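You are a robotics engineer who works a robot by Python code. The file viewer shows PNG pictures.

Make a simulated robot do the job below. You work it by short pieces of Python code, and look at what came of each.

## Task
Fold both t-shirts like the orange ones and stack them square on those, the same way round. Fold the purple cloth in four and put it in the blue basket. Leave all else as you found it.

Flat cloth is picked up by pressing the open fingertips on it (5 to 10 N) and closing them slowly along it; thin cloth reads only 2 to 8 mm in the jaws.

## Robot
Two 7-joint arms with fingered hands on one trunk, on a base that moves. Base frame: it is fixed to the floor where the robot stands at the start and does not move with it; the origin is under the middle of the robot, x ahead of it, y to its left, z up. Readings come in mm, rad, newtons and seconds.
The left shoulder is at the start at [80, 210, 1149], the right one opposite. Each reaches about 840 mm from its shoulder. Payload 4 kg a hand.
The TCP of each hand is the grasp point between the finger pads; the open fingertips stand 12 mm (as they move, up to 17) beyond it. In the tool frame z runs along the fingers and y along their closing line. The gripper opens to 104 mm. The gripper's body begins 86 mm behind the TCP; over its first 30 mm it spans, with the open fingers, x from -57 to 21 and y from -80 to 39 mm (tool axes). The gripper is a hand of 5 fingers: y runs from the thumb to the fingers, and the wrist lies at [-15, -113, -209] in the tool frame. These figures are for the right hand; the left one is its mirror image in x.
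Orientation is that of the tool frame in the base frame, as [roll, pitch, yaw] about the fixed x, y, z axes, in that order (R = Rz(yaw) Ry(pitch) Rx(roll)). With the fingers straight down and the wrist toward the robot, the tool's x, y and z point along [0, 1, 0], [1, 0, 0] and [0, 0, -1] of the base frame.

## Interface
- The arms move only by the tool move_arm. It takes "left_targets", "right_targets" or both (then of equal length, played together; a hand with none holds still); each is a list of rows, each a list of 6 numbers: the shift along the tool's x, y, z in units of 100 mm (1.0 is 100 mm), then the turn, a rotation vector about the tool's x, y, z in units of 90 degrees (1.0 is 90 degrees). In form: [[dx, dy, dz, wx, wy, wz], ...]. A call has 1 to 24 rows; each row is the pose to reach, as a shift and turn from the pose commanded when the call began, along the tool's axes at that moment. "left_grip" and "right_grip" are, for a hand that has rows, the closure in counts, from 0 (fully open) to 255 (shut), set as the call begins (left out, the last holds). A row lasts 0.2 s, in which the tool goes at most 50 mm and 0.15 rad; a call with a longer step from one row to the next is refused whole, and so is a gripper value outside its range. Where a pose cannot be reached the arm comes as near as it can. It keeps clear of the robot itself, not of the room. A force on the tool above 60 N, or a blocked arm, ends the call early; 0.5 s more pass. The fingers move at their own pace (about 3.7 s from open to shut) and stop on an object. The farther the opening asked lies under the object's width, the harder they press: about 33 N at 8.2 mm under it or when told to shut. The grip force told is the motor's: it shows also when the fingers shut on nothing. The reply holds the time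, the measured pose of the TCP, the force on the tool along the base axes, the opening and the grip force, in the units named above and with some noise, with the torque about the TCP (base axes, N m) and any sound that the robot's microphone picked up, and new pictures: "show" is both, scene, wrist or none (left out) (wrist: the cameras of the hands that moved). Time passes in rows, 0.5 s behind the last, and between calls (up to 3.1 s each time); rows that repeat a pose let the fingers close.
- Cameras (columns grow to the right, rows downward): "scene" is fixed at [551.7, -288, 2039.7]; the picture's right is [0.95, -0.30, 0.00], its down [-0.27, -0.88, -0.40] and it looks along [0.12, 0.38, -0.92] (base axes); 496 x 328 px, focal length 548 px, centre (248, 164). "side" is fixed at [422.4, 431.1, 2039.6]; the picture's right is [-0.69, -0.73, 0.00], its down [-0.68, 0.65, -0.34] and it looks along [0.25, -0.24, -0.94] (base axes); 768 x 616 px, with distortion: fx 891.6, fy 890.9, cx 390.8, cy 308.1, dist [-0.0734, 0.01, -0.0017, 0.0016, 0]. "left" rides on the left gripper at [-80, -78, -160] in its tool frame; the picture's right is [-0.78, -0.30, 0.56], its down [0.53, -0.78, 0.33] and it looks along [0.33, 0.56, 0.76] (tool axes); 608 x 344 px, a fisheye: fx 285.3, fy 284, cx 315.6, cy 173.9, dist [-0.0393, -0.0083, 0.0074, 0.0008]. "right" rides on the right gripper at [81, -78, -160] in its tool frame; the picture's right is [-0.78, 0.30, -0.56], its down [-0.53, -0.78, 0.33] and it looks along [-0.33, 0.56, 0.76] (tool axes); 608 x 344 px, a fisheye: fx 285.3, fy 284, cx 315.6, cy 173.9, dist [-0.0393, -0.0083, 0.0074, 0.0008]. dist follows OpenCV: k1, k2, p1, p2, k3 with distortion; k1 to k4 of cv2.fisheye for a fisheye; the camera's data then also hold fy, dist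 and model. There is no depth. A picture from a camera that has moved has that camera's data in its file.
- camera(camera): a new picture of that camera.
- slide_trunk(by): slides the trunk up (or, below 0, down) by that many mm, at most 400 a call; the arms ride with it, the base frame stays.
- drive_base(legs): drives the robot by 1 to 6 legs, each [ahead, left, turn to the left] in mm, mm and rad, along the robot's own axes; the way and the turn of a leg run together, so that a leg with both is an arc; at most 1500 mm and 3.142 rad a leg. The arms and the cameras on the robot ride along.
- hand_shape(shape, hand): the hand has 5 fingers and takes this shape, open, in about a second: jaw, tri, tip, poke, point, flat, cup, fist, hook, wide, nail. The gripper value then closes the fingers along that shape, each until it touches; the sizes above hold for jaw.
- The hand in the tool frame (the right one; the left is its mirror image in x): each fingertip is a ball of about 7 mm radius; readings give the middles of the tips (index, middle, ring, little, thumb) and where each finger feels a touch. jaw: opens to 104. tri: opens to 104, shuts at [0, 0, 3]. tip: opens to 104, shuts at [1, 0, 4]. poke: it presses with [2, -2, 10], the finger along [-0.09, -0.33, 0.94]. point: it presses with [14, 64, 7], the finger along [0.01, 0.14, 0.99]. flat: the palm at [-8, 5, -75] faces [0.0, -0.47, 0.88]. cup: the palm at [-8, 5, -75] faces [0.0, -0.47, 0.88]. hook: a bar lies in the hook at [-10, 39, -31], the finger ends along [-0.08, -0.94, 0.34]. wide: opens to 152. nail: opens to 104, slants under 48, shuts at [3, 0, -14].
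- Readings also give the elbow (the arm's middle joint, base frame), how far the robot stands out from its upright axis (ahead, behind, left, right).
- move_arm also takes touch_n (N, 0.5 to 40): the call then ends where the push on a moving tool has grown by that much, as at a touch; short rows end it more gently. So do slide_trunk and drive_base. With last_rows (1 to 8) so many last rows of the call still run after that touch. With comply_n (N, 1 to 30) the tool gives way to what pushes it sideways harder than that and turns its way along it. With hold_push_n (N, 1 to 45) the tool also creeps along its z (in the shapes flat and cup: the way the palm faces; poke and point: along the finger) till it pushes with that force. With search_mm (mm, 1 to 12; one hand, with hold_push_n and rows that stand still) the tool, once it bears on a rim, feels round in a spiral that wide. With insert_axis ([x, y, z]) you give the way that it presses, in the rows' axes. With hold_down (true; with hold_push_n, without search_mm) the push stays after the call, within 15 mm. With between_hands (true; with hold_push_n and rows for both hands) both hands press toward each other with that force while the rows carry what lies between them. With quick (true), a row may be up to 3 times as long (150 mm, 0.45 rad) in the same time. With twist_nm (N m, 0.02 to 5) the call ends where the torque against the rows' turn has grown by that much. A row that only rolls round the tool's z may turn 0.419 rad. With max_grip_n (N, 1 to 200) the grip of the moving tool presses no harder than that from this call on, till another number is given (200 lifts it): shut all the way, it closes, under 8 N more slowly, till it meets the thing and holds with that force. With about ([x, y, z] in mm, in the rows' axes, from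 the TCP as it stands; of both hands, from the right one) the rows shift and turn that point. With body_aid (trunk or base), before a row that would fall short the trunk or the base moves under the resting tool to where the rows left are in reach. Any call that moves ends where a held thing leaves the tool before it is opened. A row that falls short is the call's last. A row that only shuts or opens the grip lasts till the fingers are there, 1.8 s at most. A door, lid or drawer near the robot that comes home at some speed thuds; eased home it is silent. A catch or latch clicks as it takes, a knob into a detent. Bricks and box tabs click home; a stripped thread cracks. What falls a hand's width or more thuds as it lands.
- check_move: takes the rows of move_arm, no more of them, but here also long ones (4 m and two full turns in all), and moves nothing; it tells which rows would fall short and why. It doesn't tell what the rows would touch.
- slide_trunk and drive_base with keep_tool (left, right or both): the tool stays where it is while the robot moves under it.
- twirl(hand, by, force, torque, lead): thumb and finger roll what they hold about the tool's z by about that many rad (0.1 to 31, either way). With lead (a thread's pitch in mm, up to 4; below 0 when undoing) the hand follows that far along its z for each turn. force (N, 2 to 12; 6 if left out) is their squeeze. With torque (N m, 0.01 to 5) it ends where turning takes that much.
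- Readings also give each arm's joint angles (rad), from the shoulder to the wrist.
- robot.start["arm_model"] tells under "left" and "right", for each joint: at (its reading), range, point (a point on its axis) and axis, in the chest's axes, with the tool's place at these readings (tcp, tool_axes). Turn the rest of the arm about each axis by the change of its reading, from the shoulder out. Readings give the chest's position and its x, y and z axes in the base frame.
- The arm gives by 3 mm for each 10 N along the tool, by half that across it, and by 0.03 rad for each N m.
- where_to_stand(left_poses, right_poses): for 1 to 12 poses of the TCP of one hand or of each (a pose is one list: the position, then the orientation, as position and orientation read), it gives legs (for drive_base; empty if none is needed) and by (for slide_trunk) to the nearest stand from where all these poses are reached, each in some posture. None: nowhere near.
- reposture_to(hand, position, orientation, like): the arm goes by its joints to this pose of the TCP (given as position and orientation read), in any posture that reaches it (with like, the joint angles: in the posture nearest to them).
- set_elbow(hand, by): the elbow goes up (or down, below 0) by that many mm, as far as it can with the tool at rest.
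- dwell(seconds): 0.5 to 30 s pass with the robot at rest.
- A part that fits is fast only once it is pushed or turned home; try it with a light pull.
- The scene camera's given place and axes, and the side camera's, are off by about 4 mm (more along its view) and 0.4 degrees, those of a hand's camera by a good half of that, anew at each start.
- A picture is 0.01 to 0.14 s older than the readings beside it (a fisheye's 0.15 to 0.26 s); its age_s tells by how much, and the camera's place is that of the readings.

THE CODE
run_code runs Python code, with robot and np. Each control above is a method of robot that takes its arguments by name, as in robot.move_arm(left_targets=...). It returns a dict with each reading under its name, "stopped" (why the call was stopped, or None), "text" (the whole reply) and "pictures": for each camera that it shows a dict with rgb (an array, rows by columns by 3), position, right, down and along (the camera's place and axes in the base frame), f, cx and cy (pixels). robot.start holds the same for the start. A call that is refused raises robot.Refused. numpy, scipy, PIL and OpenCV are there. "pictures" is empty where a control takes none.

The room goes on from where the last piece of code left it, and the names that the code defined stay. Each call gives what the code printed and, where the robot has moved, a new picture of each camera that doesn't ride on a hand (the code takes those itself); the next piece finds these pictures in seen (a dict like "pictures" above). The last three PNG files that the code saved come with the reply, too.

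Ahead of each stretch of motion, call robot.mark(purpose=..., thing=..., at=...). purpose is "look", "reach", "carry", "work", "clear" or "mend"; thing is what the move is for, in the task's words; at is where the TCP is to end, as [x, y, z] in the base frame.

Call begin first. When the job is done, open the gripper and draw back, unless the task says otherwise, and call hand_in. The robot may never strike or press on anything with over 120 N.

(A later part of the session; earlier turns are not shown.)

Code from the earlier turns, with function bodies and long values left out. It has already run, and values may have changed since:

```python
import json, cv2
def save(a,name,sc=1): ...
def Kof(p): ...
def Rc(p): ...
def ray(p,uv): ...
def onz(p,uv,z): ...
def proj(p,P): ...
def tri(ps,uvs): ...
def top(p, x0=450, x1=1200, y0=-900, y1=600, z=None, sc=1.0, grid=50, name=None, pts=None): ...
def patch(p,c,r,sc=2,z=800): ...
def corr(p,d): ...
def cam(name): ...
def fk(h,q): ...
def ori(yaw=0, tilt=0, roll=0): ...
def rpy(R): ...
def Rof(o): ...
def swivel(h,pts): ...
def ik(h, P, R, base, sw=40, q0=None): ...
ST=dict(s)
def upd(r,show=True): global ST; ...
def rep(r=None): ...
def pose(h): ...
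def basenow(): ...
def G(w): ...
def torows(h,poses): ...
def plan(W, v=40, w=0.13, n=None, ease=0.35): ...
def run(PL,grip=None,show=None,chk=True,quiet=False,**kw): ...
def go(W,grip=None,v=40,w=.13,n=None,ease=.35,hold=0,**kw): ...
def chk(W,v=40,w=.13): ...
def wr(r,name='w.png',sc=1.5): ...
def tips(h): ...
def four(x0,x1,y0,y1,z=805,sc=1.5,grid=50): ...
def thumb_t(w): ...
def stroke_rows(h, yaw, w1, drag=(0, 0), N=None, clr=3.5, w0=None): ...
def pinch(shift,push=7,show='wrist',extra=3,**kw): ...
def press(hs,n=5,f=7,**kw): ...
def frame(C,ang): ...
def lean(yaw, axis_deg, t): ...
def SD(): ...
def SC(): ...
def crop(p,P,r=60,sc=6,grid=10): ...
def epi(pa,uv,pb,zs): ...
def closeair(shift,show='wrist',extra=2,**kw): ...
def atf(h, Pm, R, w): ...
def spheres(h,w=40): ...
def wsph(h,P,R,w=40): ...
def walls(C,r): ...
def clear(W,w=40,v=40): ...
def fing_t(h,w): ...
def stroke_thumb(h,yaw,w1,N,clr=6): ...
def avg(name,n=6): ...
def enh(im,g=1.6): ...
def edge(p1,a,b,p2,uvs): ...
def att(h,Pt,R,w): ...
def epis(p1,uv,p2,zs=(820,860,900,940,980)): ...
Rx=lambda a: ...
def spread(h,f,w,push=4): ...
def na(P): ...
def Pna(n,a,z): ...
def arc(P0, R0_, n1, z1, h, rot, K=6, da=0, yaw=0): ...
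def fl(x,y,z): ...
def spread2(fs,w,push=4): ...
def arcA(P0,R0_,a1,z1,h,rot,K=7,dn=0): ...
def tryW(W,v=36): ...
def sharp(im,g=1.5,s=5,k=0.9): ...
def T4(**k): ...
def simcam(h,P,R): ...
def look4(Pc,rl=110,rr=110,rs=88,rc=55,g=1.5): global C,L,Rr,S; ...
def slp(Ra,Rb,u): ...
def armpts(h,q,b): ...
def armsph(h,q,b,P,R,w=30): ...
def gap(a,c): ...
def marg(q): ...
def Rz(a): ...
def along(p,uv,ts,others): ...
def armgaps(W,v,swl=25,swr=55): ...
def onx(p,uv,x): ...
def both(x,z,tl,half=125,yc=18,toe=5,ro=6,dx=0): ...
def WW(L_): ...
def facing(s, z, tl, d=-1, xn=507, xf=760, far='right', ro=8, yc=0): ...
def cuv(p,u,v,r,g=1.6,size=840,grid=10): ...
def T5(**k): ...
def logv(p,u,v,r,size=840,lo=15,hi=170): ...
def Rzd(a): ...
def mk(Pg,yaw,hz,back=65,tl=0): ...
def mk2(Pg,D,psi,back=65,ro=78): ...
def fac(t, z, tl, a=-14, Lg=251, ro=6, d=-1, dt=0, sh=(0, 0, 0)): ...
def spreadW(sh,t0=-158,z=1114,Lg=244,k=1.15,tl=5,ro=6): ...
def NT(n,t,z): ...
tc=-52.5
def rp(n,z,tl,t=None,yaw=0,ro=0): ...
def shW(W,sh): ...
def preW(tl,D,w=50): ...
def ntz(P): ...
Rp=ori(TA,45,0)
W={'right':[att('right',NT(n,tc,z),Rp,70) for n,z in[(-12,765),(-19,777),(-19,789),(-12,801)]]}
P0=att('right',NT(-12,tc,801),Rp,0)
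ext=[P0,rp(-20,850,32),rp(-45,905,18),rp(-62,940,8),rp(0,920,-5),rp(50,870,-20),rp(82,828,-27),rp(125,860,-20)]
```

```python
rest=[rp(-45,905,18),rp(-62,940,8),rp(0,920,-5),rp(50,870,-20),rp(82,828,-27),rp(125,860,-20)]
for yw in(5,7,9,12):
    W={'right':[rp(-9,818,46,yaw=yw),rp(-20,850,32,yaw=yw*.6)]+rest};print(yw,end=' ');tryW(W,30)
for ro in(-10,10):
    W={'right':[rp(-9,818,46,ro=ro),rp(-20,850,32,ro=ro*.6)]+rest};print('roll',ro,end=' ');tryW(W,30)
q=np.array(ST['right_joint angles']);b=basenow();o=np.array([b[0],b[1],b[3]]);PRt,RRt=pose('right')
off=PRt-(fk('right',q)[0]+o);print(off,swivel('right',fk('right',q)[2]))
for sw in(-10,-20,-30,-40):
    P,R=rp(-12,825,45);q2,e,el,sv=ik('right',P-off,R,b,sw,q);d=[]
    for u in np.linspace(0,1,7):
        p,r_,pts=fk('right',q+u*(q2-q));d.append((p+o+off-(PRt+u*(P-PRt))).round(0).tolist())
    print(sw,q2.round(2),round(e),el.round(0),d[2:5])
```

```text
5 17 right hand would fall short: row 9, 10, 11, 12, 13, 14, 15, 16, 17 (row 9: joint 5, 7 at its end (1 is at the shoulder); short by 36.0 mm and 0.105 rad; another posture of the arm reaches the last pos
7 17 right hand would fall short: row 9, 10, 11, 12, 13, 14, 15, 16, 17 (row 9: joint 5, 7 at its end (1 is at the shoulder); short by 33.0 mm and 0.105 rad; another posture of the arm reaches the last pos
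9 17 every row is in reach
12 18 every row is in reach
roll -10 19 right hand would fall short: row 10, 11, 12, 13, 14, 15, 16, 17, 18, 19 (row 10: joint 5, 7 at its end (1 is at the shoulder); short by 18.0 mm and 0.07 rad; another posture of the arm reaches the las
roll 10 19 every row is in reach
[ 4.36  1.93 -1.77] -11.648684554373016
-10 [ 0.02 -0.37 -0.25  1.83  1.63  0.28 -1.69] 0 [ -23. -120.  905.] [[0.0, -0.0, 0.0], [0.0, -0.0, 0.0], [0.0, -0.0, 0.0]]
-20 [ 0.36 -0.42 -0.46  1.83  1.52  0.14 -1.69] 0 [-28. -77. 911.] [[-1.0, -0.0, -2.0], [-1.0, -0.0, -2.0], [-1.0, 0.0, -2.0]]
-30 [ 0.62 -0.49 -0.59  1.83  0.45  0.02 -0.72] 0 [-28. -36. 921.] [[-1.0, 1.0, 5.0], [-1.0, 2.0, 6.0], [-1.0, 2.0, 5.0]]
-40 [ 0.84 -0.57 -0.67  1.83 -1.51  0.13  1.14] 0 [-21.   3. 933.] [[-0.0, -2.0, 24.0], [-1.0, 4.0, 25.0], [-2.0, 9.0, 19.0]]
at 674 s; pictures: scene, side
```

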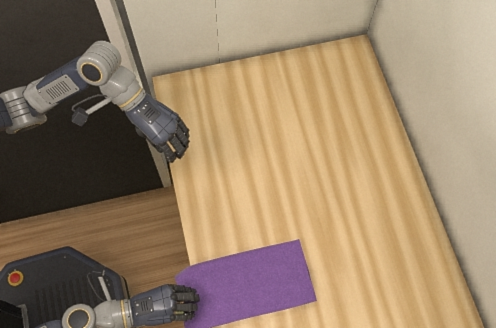

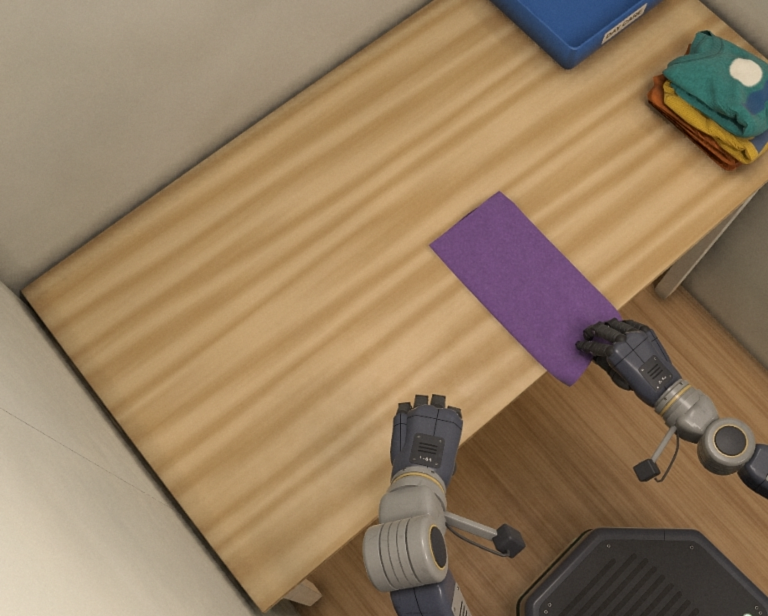

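```python
W={'right':[rp(-9,818,46,yaw=11),rp(-20,850,32,yaw=6.5),rp(-45,900,18),rp(-60,930,10)]}
tryW({'right':W['right']+rest[2:]},26)
robot.mark(purpose='work',thing='purple cloth',at=NT(82,tc,828).round(0).tolist())
r=go(W,v=24,hold=1)
```

```text
21 every row is in reach
t 677.7 stopped None base [27.1, 93.4, -0.001] chest [31.5, 94.9, 1177.6]
  l [539.8, 230.0, 960.3] F [-0.7, 1.8, 0.7] w 22.7 g 0.1 el [246.0, 437.0, 945.0] q [0.7, 0.73, -0.72, 1.73, 1.1, -1.51, -0.53]
  r [455.6, -49.1, 928.8] F [-0.8, -0.1, -0.3] w 0.0 g 15.7 el [141.0, -144.0, 880.0] q [0.4, 0.18, -0.74, 2.28, -0.2, -1.66, 0.35]
   {"right joints allow a turn about the tool's z of": [0.698, -4.363], 'stops so far': 1}
at 678 s; pictures: scene, side
```

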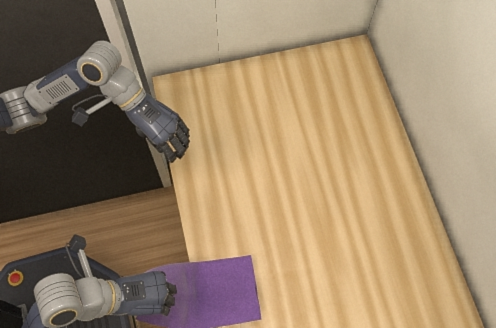

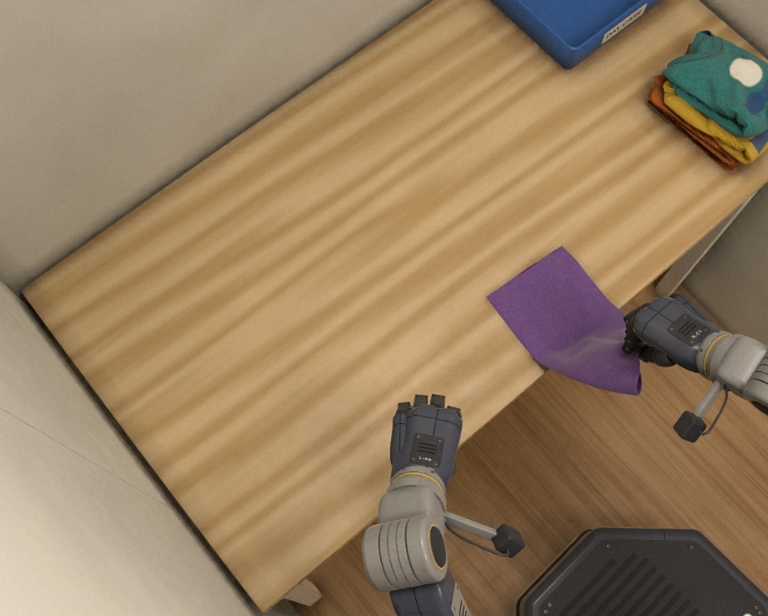

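```python
four(400,760,-200,100,z=804,sc=2.2)
L=avg('left',3);Rr=avg('right',3)
save(np.hstack([cv2.resize(enh(crop(L,NT(20,tc,850),r=100,sc=4),1.3),(840,840)),cv2.resize(enh(crop(Rr,NT(0,tc,850),r=140,sc=3),1.3),(840,840))]),'t3.png')
```

```text
at 678 s; pictures: t1.png, t2.png, t3.png
```

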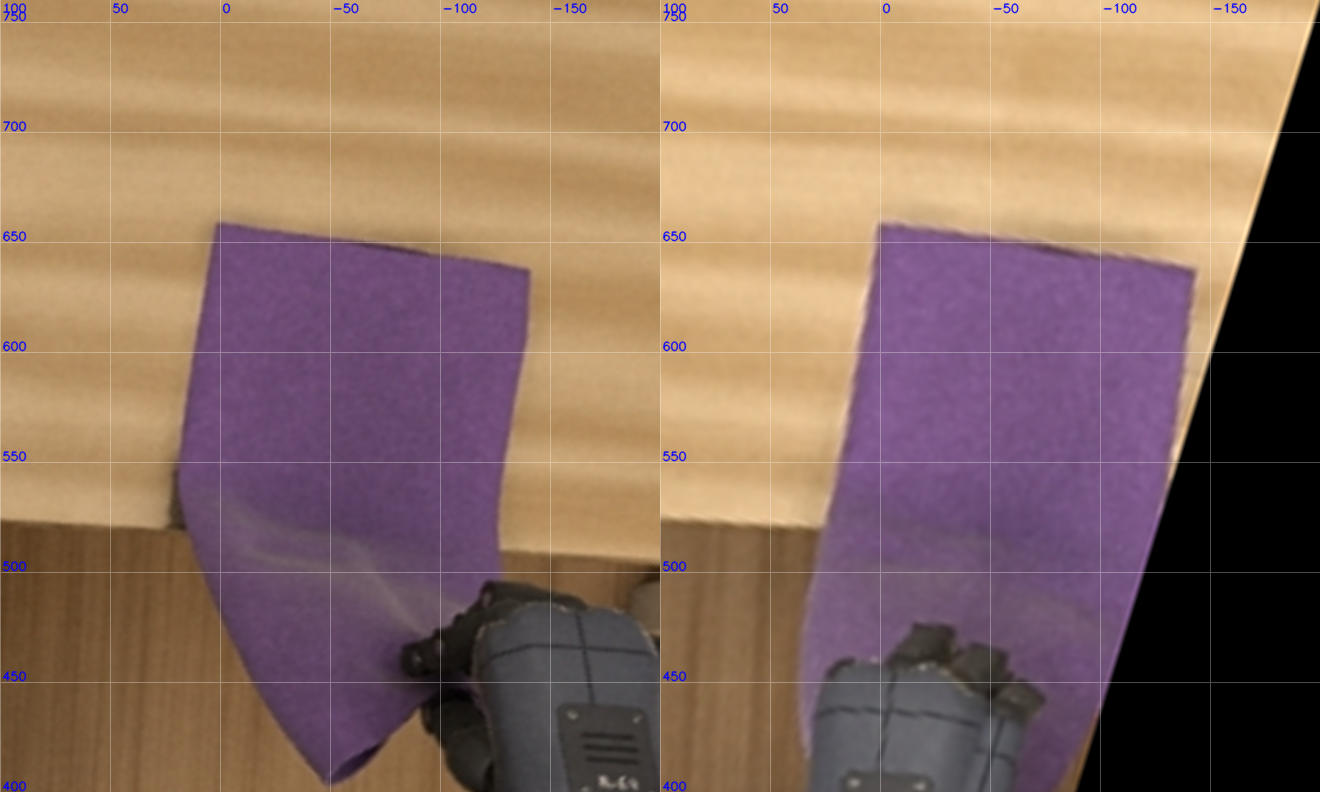

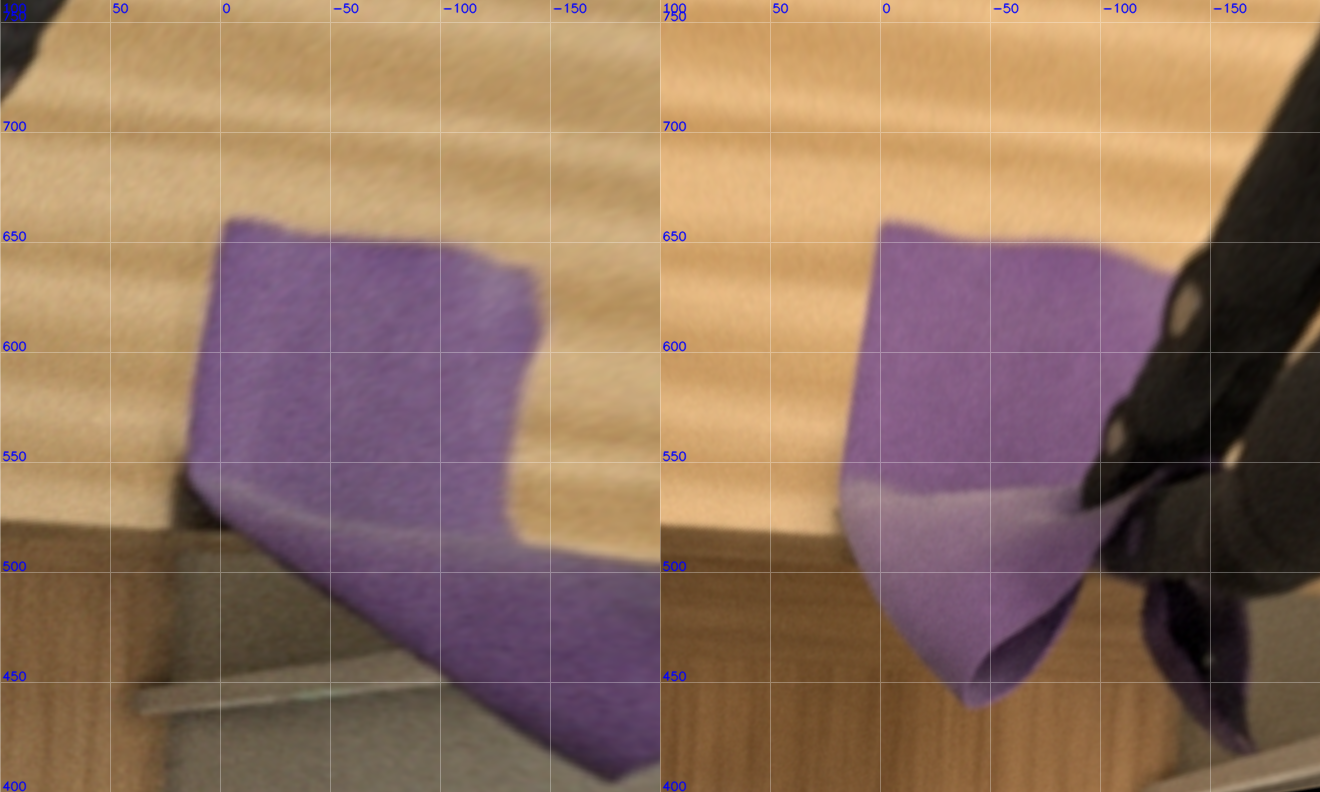

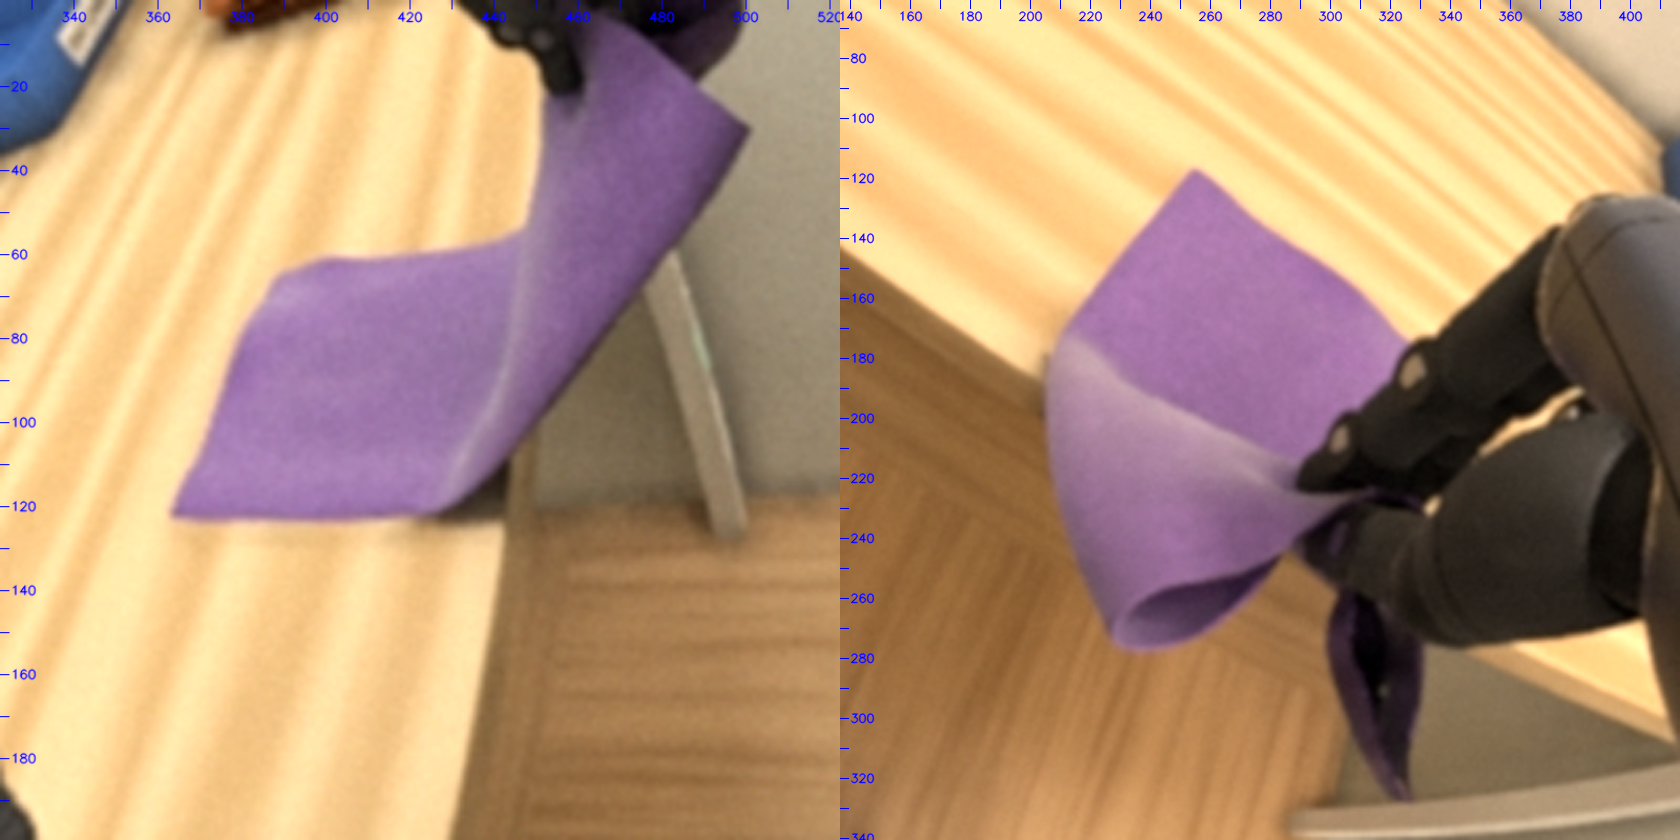

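```python
SA=-8.5;aS=Rzd(SA)@[1,0,0];lS=Rzd(SA)@[0,1,0];Fp=np.array([648,-70,0.])-27*aS
def sp(s,z,tl,lat=0,yaw=0,ro=0): return (Fp+s*aS+lat*lS+[0,0,z],ori(SA+yaw,tl,ro))
W={'right':[sp(-192,931,4,lat=-6,yaw=3),sp(-160,942,-8,lat=-3,yaw=1),sp(-122,938,-20),sp(-88,908,-27)]}
tryW({'right':W['right']+[sp(-50,862,-30),sp(-27,830,-30),sp(20,860,-25)]},22)
r=go(W,v=18,hold=1)
four(400,760,-200,100,z=804,sc=2.2)
L=avg('left',3);Rr=avg('right',3)
save(np.hstack([cv2.resize(enh(crop(L,NT(20,tc,850),r=100,sc=4),1.3),(840,840)),cv2.resize(enh(crop(Rr,NT(0,tc,850),r=140,sc=3),1.3),(840,840))]),'t3.png')
```

```text
15 every row is in reach
t 680.4 stopped None base [27.1, 93.4, -0.001] chest [32.2, 94.6, 1178.2]
  l [539.7, 229.8, 960.3] F [-0.4, 0.0, 0.8] w 22.7 g 0.1 el [245.0, 437.0, 945.0] q [0.7, 0.73, -0.72, 1.73, 1.1, -1.51, -0.53]
  r [534.4, -53.0, 907.0] F [-3.9, 1.8, 0.2] w 0.0 g 16.2 el [327.0, -264.0, 1034.0] q [0.53, 1.1, -1.12, 1.47, 0.88, -1.8, 0.83]
   {"right joints allow a turn about the tool's z of": [1.571, -2.094], 'stops so far': 1}
at 681 s; pictures: scene, side, t1.png, t2.png, t3.png
```

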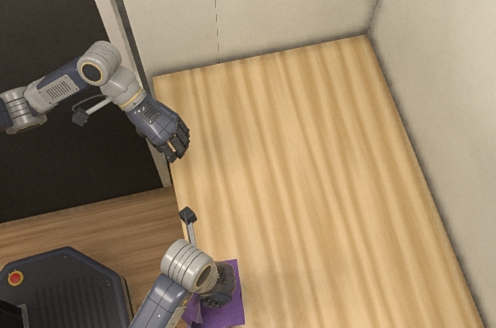

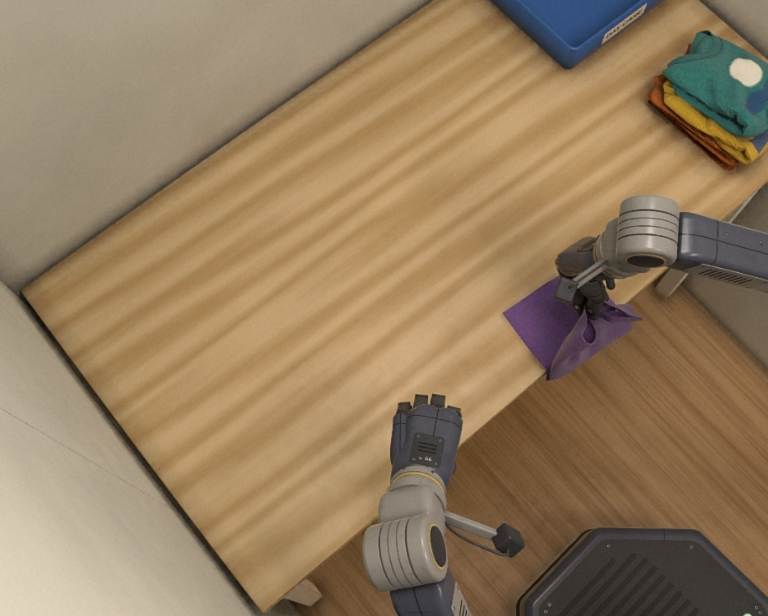

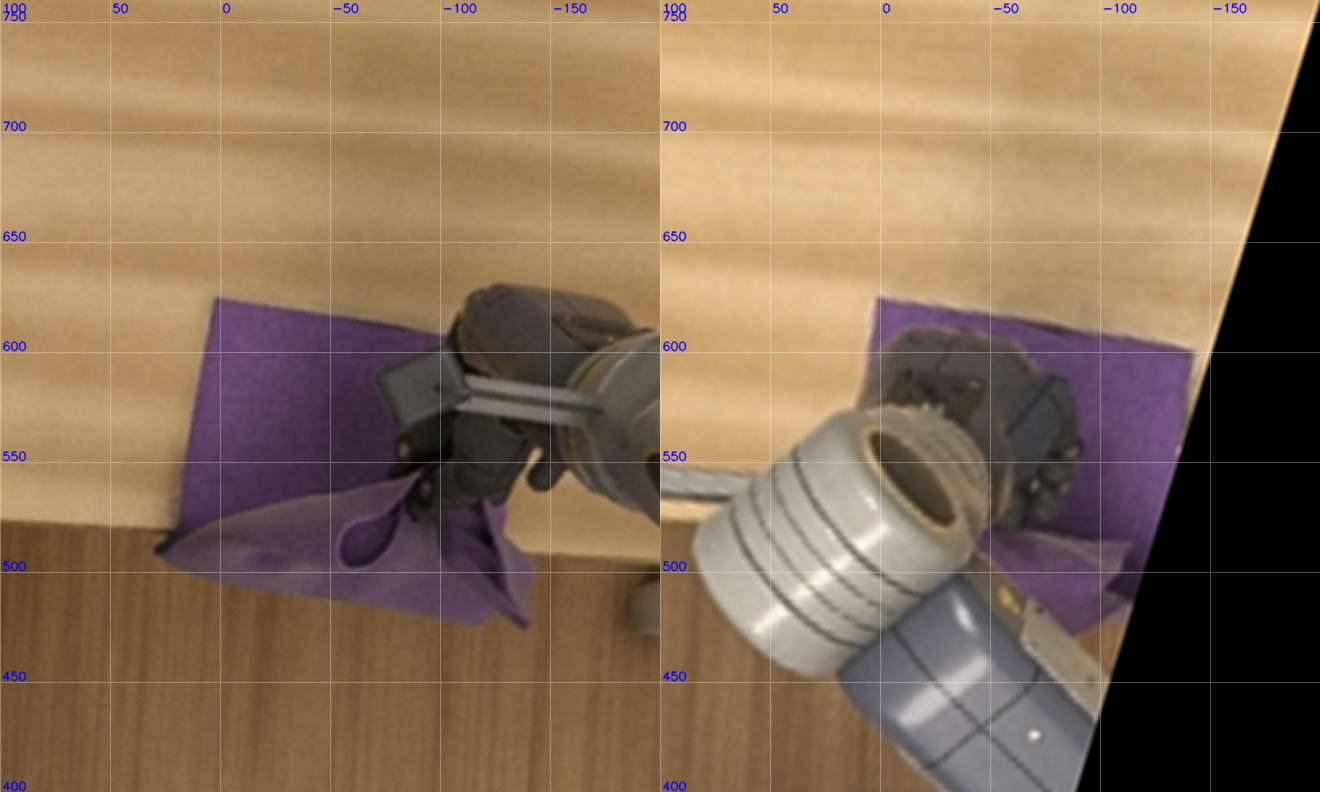

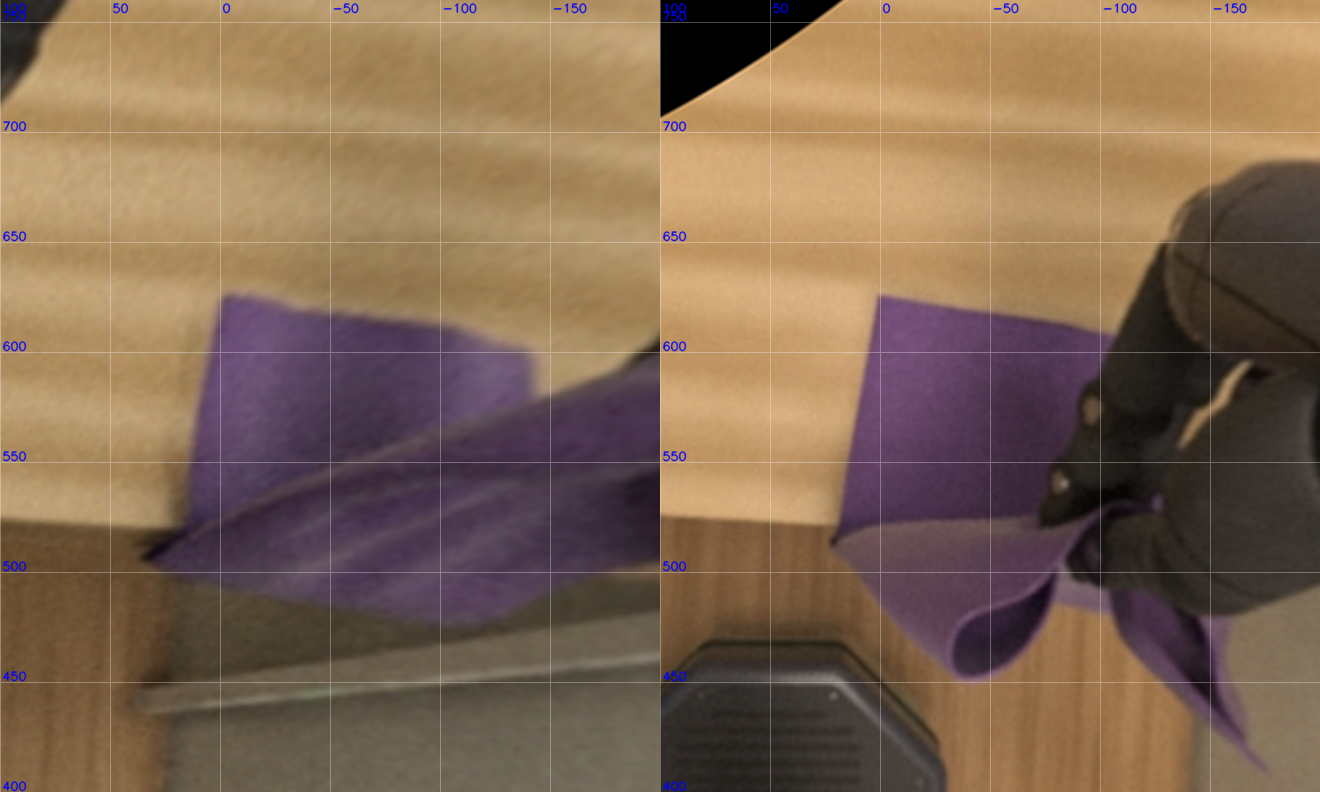

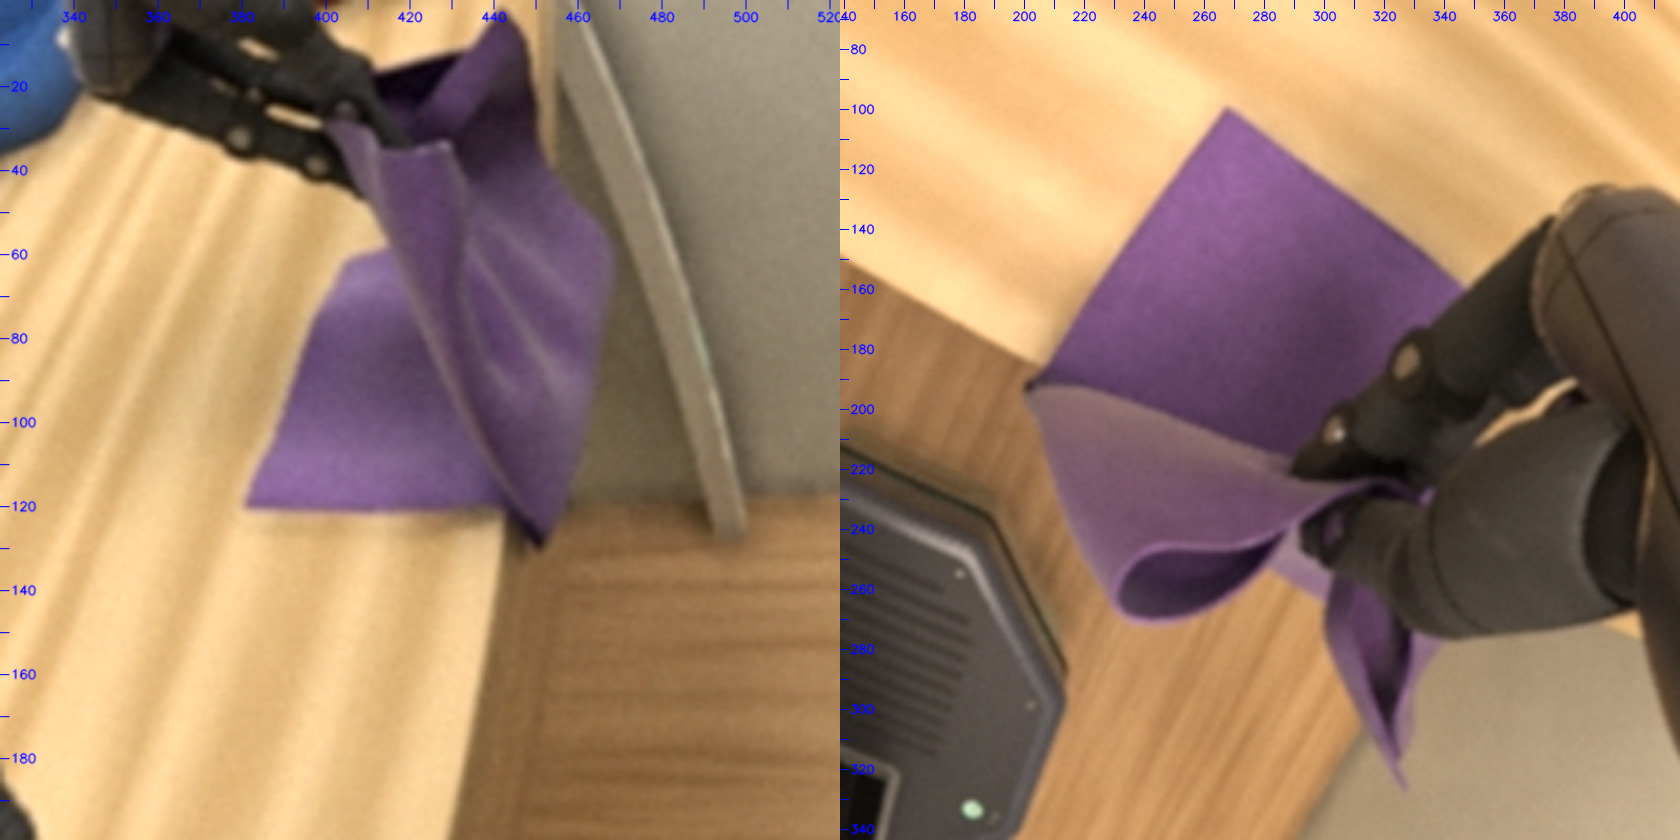

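```python
S=avg('side',4);C=avg('scene',4);L=avg('left',4);Rr=avg('right',4)
save(np.hstack([cuv(S,580,340,65,1.7),cuv(L,440,95,45,1.6)]),'t1.png')
k=T5(S=(549,379.5),L=(451.5,130),R=(200,194));fl=T5(S=(503,314),L=(381,121),R=(268,99))
print(ntz(k),ntz(fl),np.linalg.norm(k-fl))
```

```text
{'S': (549, 379.5), 'L': (451.5, 130), 'R': (200, 194)} [509.  22. 788.] [1.2 1.4 0.3] to right grip 143.0 {'C': [186.0, 266.0]}
{'S': (503, 314), 'L': (381, 121), 'R': (268, 99)} [624.   2. 806.] [2.3 0.3 2.1] to right grip 146.0 {'C': [236.0, 258.0]}
[[-10.8  21.5 788.4]] [[104.4   7.7 805.6]] 117.30126623131595
at 681 s; pictures: t1.png
```

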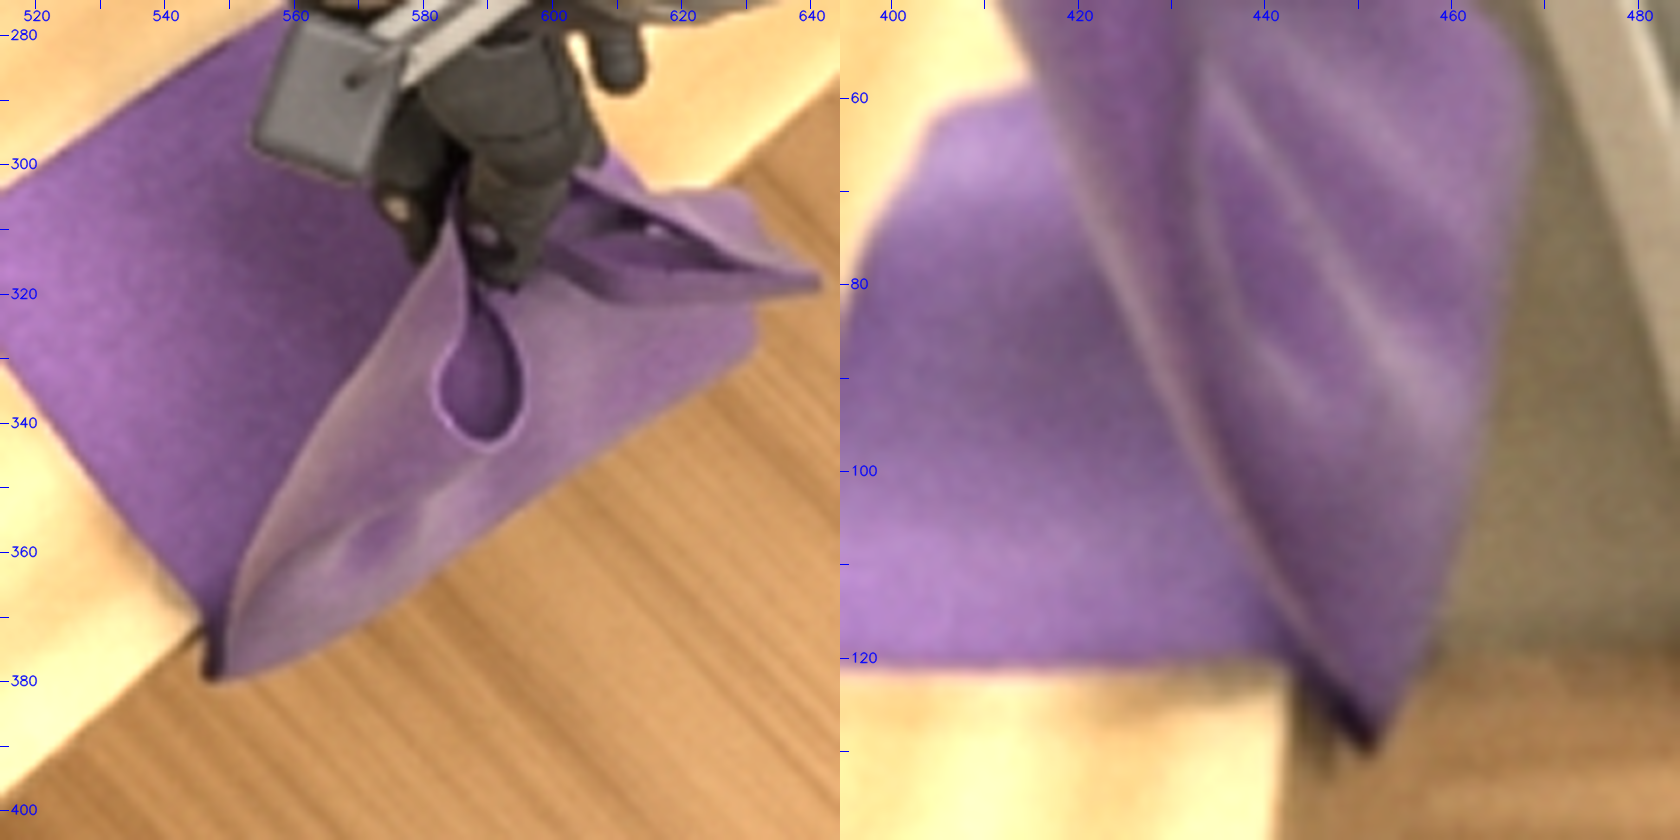

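```python
SA=-9.5;aS=Rzd(SA)@[1,0,0];lS=Rzd(SA)@[0,1,0];Fp=np.array([613,-70,0.])
Rl=ori(-78,20,0)
def lth(P): return att('left',P,Rl,0)
pr1=Fp-48*aS+[0,0,813]
PLf,RLf=pose('left')
WA={'right':[sp(-95,918,-16),sp(-106,925,-5),sp(-108,925,-3)],
    'left':[(np.array([575,110,920.]),slp(RLf,Rl,.6)),lth(pr1+[4,45,45]),lth(pr1+[0,0,12])]}
tryW(WA,30);clear(WA,0,30)
D=56
WC={'right':[sp(-135,912,6),sp(-132,862,15)],'left':[lth(pr1+D*.6*aS),lth(pr1+D*aS)]}
print([ntz(p) for p,_ in WC['right']])
WC={'right':[(Fp-125*aS+[0,0,920],ori(SA,5,0)),(Fp+(D-246)*aS+[0,0,862],ori(SA,15,0))],'left':WC['left']}
print([ntz(p) for p,_ in WC['right']])
F2=Fp+D*aS;pr2=F2-137*aS+62*lS+[0,0,813];print(ntz(pr1),ntz(pr2))
WD={'left':[lth(pr1+D*aS+[0,0,25]),lth(pr2+[0,0,25]),lth(pr2)],'right':[WC['right'][-1]]*3}
WE={'left':[lth(pr2)]*3,'right':[(F2-205*aS+[0,0,905],ori(SA,8,0)),(F2-146*aS+[0,0,925],ori(SA,-10,0)),(F2-105*aS+[0,0,915],ori(SA,-22,0))]}
W={h:WA[h]+WC[h]+WD[h]+WE[h] for h in WA};tryW(W,36);clear(W,0,36)
```

```text
12 every row is in reach
hand-hand [146, 129, 114, 103, 95, 93, 69, 44, 27, 13, 6, 11] walls b/l/r [501. 142. 521.]
[array([[-36.3, -49.9, 912. ]]), array([[-33.4, -50.2, 862. ]])]
[array([[-26.4, -51. , 920. ]]), array([[-91., -44., 862.]])]
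[[ 50.2 -59.3 813. ]] [[ 24.    5.9 813. ]]
30 every row is in reach
hand-hand [147, 133, 120, 109, 100, 95, 93, 74, 50, 30, 16, 6, 21, 46, 45, 63, 72, 72, 75, 82, 77, 74, 57, 47, 40, 34, 32, 33, 37, 39] walls b/l/r [446. 141. 516.]
at 681 s; pictures: scene, side
```

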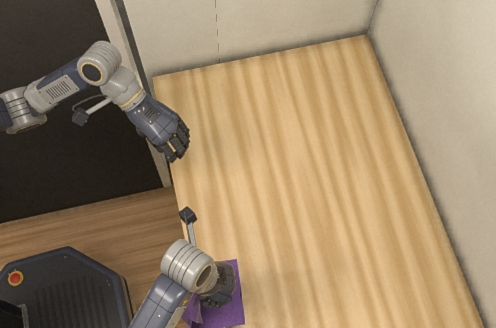

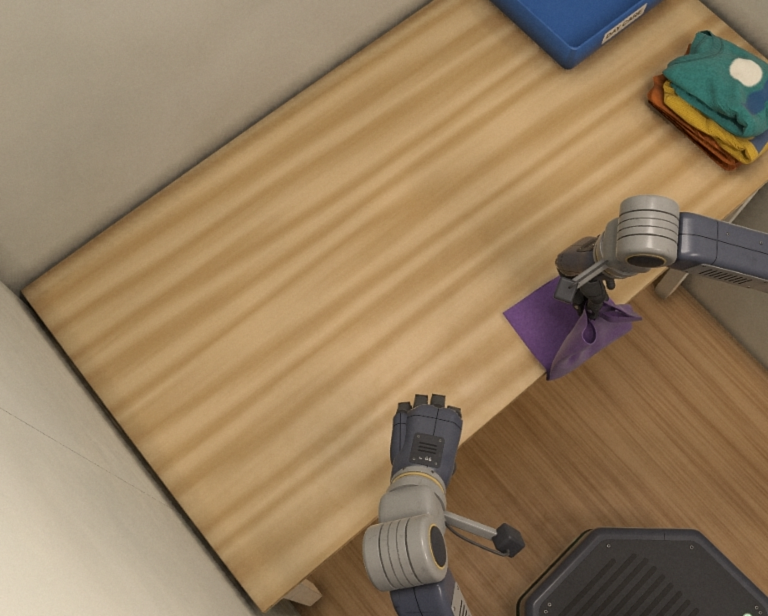

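```python
for tl,hd,d1,sr,tr in[(20,-78,36,-116,4),(28,-78,36,-116,4),(28,-82,38,-116,6),(24,-80,34,-118,8)]:
    Rl=ori(hd,tl,0);pr1=Fp-d1*aS+[0,0,813]
    WA={'right':[sp(-100,920,-12),sp(sr,925,tr),sp(sr,925,tr)],
        'left':[(np.array([585,110,915.]),slp(RLf,Rl,.6)),lth(pr1+[6,45,40]),lth(pr1+[0,0,12])]}
    WC={'right':[(Fp-135*aS+[0,0,915],ori(SA,10,0)),(Fp+(D-246)*aS+[0,0,862],ori(SA,15,0))],'left':[lth(pr1+D*.6*aS),lth(pr1+D*aS)]}
    W={h:WA[h]+WC[h] for h in WA};print(tl,hd,d1,sr,tr);tryW(W,30);clear(W,0,30)
```

```text
20 -78 36 -116 4
16 every row is in reach
hand-hand [147, 133, 122, 115, 112, 104, 85, 65, 50, 35, 28, 42, 43, 49, 60, 75] walls b/l/r [434. 141. 521.]
28 -78 36 -116 4
16 every row is in reach
hand-hand [148, 135, 124, 118, 115, 114, 90, 69, 53, 40, 28, 46, 59, 61, 71, 81] walls b/l/r [436. 139. 521.]
28 -82 38 -116 6
16 every row is in reach
hand-hand [148, 135, 125, 118, 116, 114, 90, 69, 53, 40, 29, 47, 68, 71, 81, 91] walls b/l/r [438. 138. 521.]
24 -80 34 -118 8
16 every row is in reach
hand-hand [148, 134, 123, 116, 113, 113, 89, 69, 56, 42, 34, 49, 55, 61, 71, 84] walls b/l/r [433. 139. 521.]
at 681 s; pictures: scene, side
```

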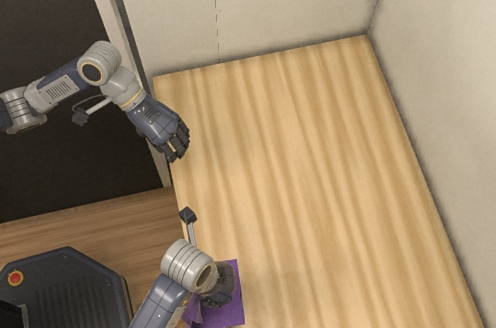

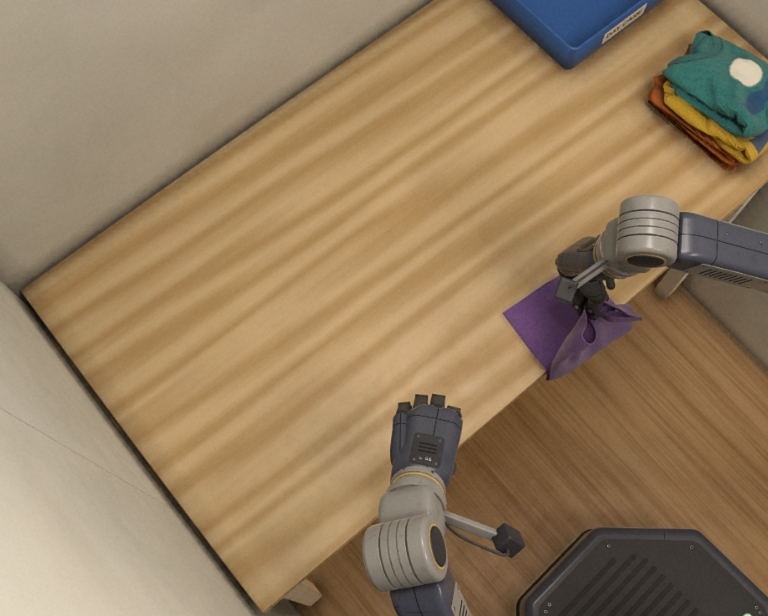

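```python
Rl=ori(-80,24,0);pr1=Fp-36*aS+[0,0,813]
def lth(P): return att('left',P,Rl,12)
WA={'right':[sp(-96,917,-16),sp(-110,928,-2),sp(-116,929,6)],
    'left':[(np.array([585,110,915.]),slp(RLf,Rl,.6)),lth(pr1+[6,45,40]),lth(pr1+[0,0,8])]}
tryW(WA,28);clear(WA,12,28)
robot.mark(purpose='mend',thing='purple cloth',at=WA['left'][-1][0].round(0).tolist())
r=go(WA,grip={'left':12},v=28,ease=.5)
print(ntz(tips('left')))
four(400,760,-200,100,z=804,sc=2.2)
```

```text
13 every row is in reach
hand-hand [149, 135, 122, 113, 107, 104, 84, 61, 43, 35, 25, 25, 29] walls b/l/r [486. 139. 521.]
t 684.4 stopped None base [27.1, 93.4, -0.001] chest [32.3, 93.6, 1177.5]
  l [580.4, -75.6, 827.5] F [0.1, 0.7, 1.9] w 11.9 g 0.0 el [320.0, 296.0, 964.0] q [-0.1, 0.83, -0.71, 0.86, 1.41, -0.88, -1.13]
  r [498.8, -50.8, 928.9] F [-0.5, -0.9, 0.0] w 0.0 g 15.9 el [265.0, -298.0, 996.0] q [0.78, 0.93, -1.42, 2.09, 0.32, -1.7, 1.11]
   {"left joints allow a turn about the tool's z of": [0.698, -1.222], "right joints allow a turn about the tool's z of": [0.349, -4.189], 'stops so far': 1}
[[ 63.4 -86.1 829. ]
 [ 79.4 -82.1 829.7]
 [ 96.6 -77.7 833.4]
 [109.4 -71.2 845.1]
 [ 63.2 -61.5 818.9]]
at 684 s; pictures: scene, side, t1.png, t2.png
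```

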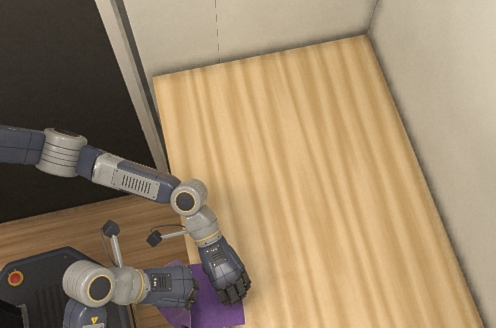

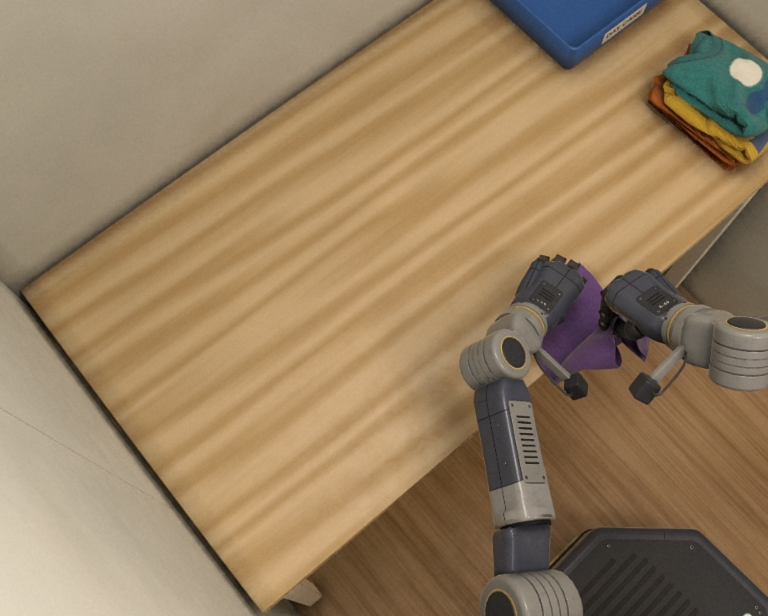

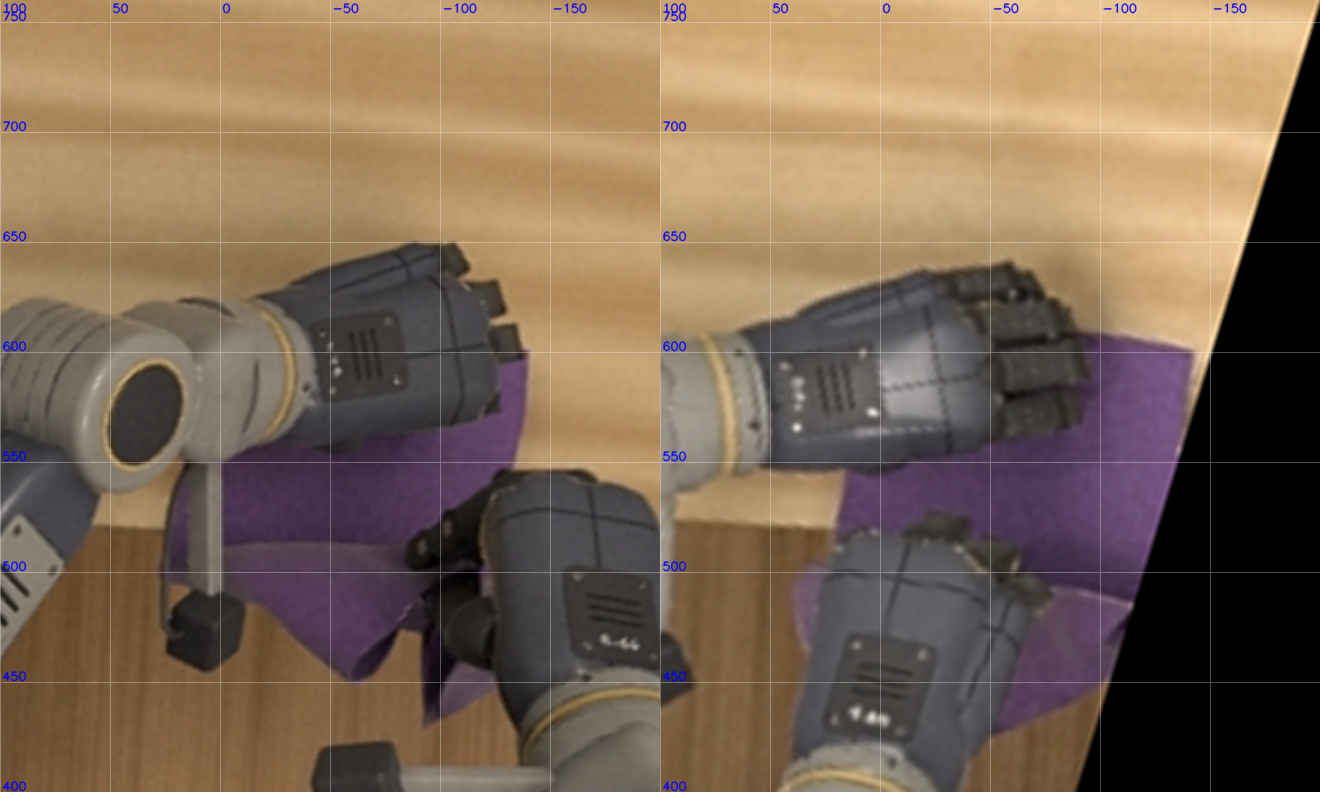

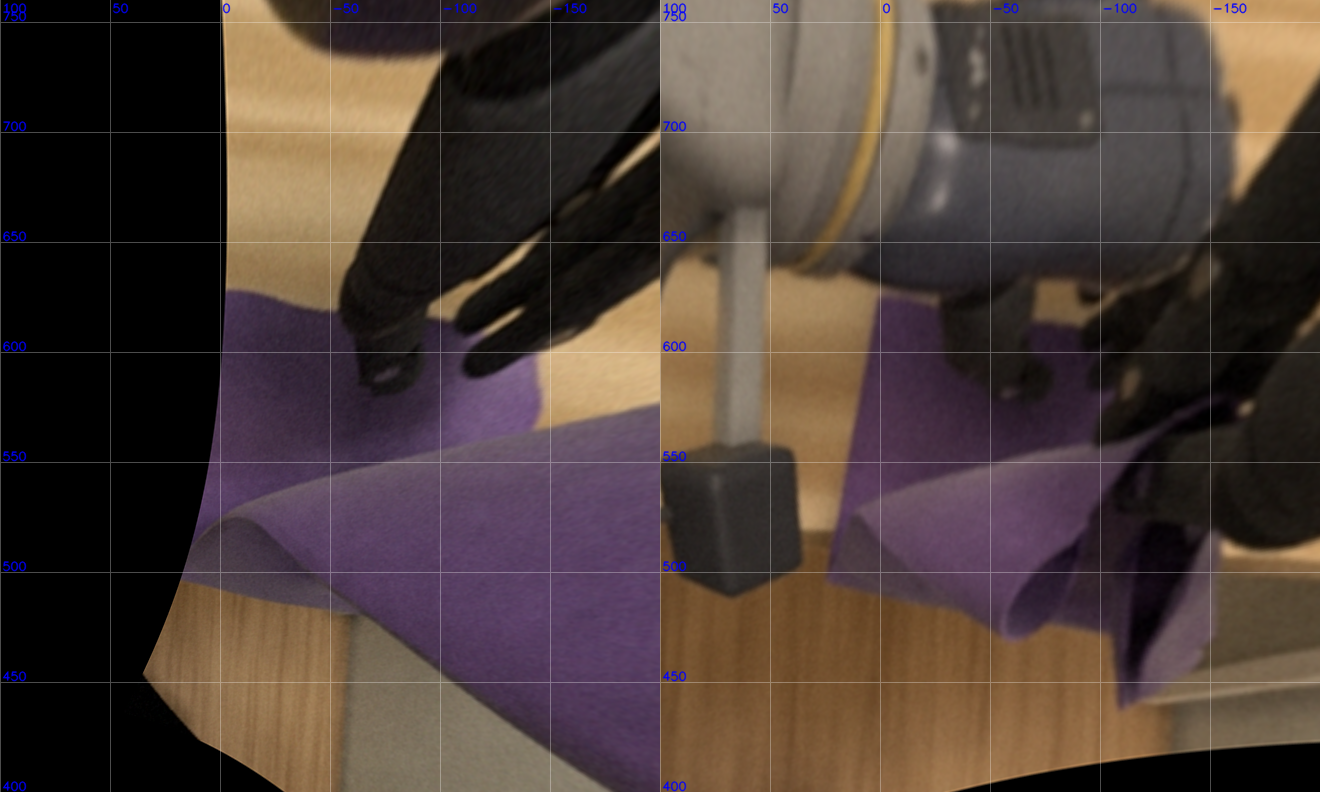

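```python
S=avg('side',4);C=avg('scene',4);L=avg('left',4);Rr=avg('right',4)
Pk=[500,20,800]
save(np.hstack([cv2.resize(enh(crop(S,Pk,r=45,sc=9),1.7),(840,840)),cv2.resize(enh(crop(Rr,Pk,r=70,sc=6),1.6),(840,840))]),'t1.png')
save(np.hstack([cv2.resize(enh(crop(C,Pk,r=30,sc=14),1.5),(840,840)),cv2.resize(enh(crop(L,Pk,r=130,sc=3),1.6),(840,840))]),'t2.png')
```

```text
at 684 s; pictures: t1.png, t2.png
```

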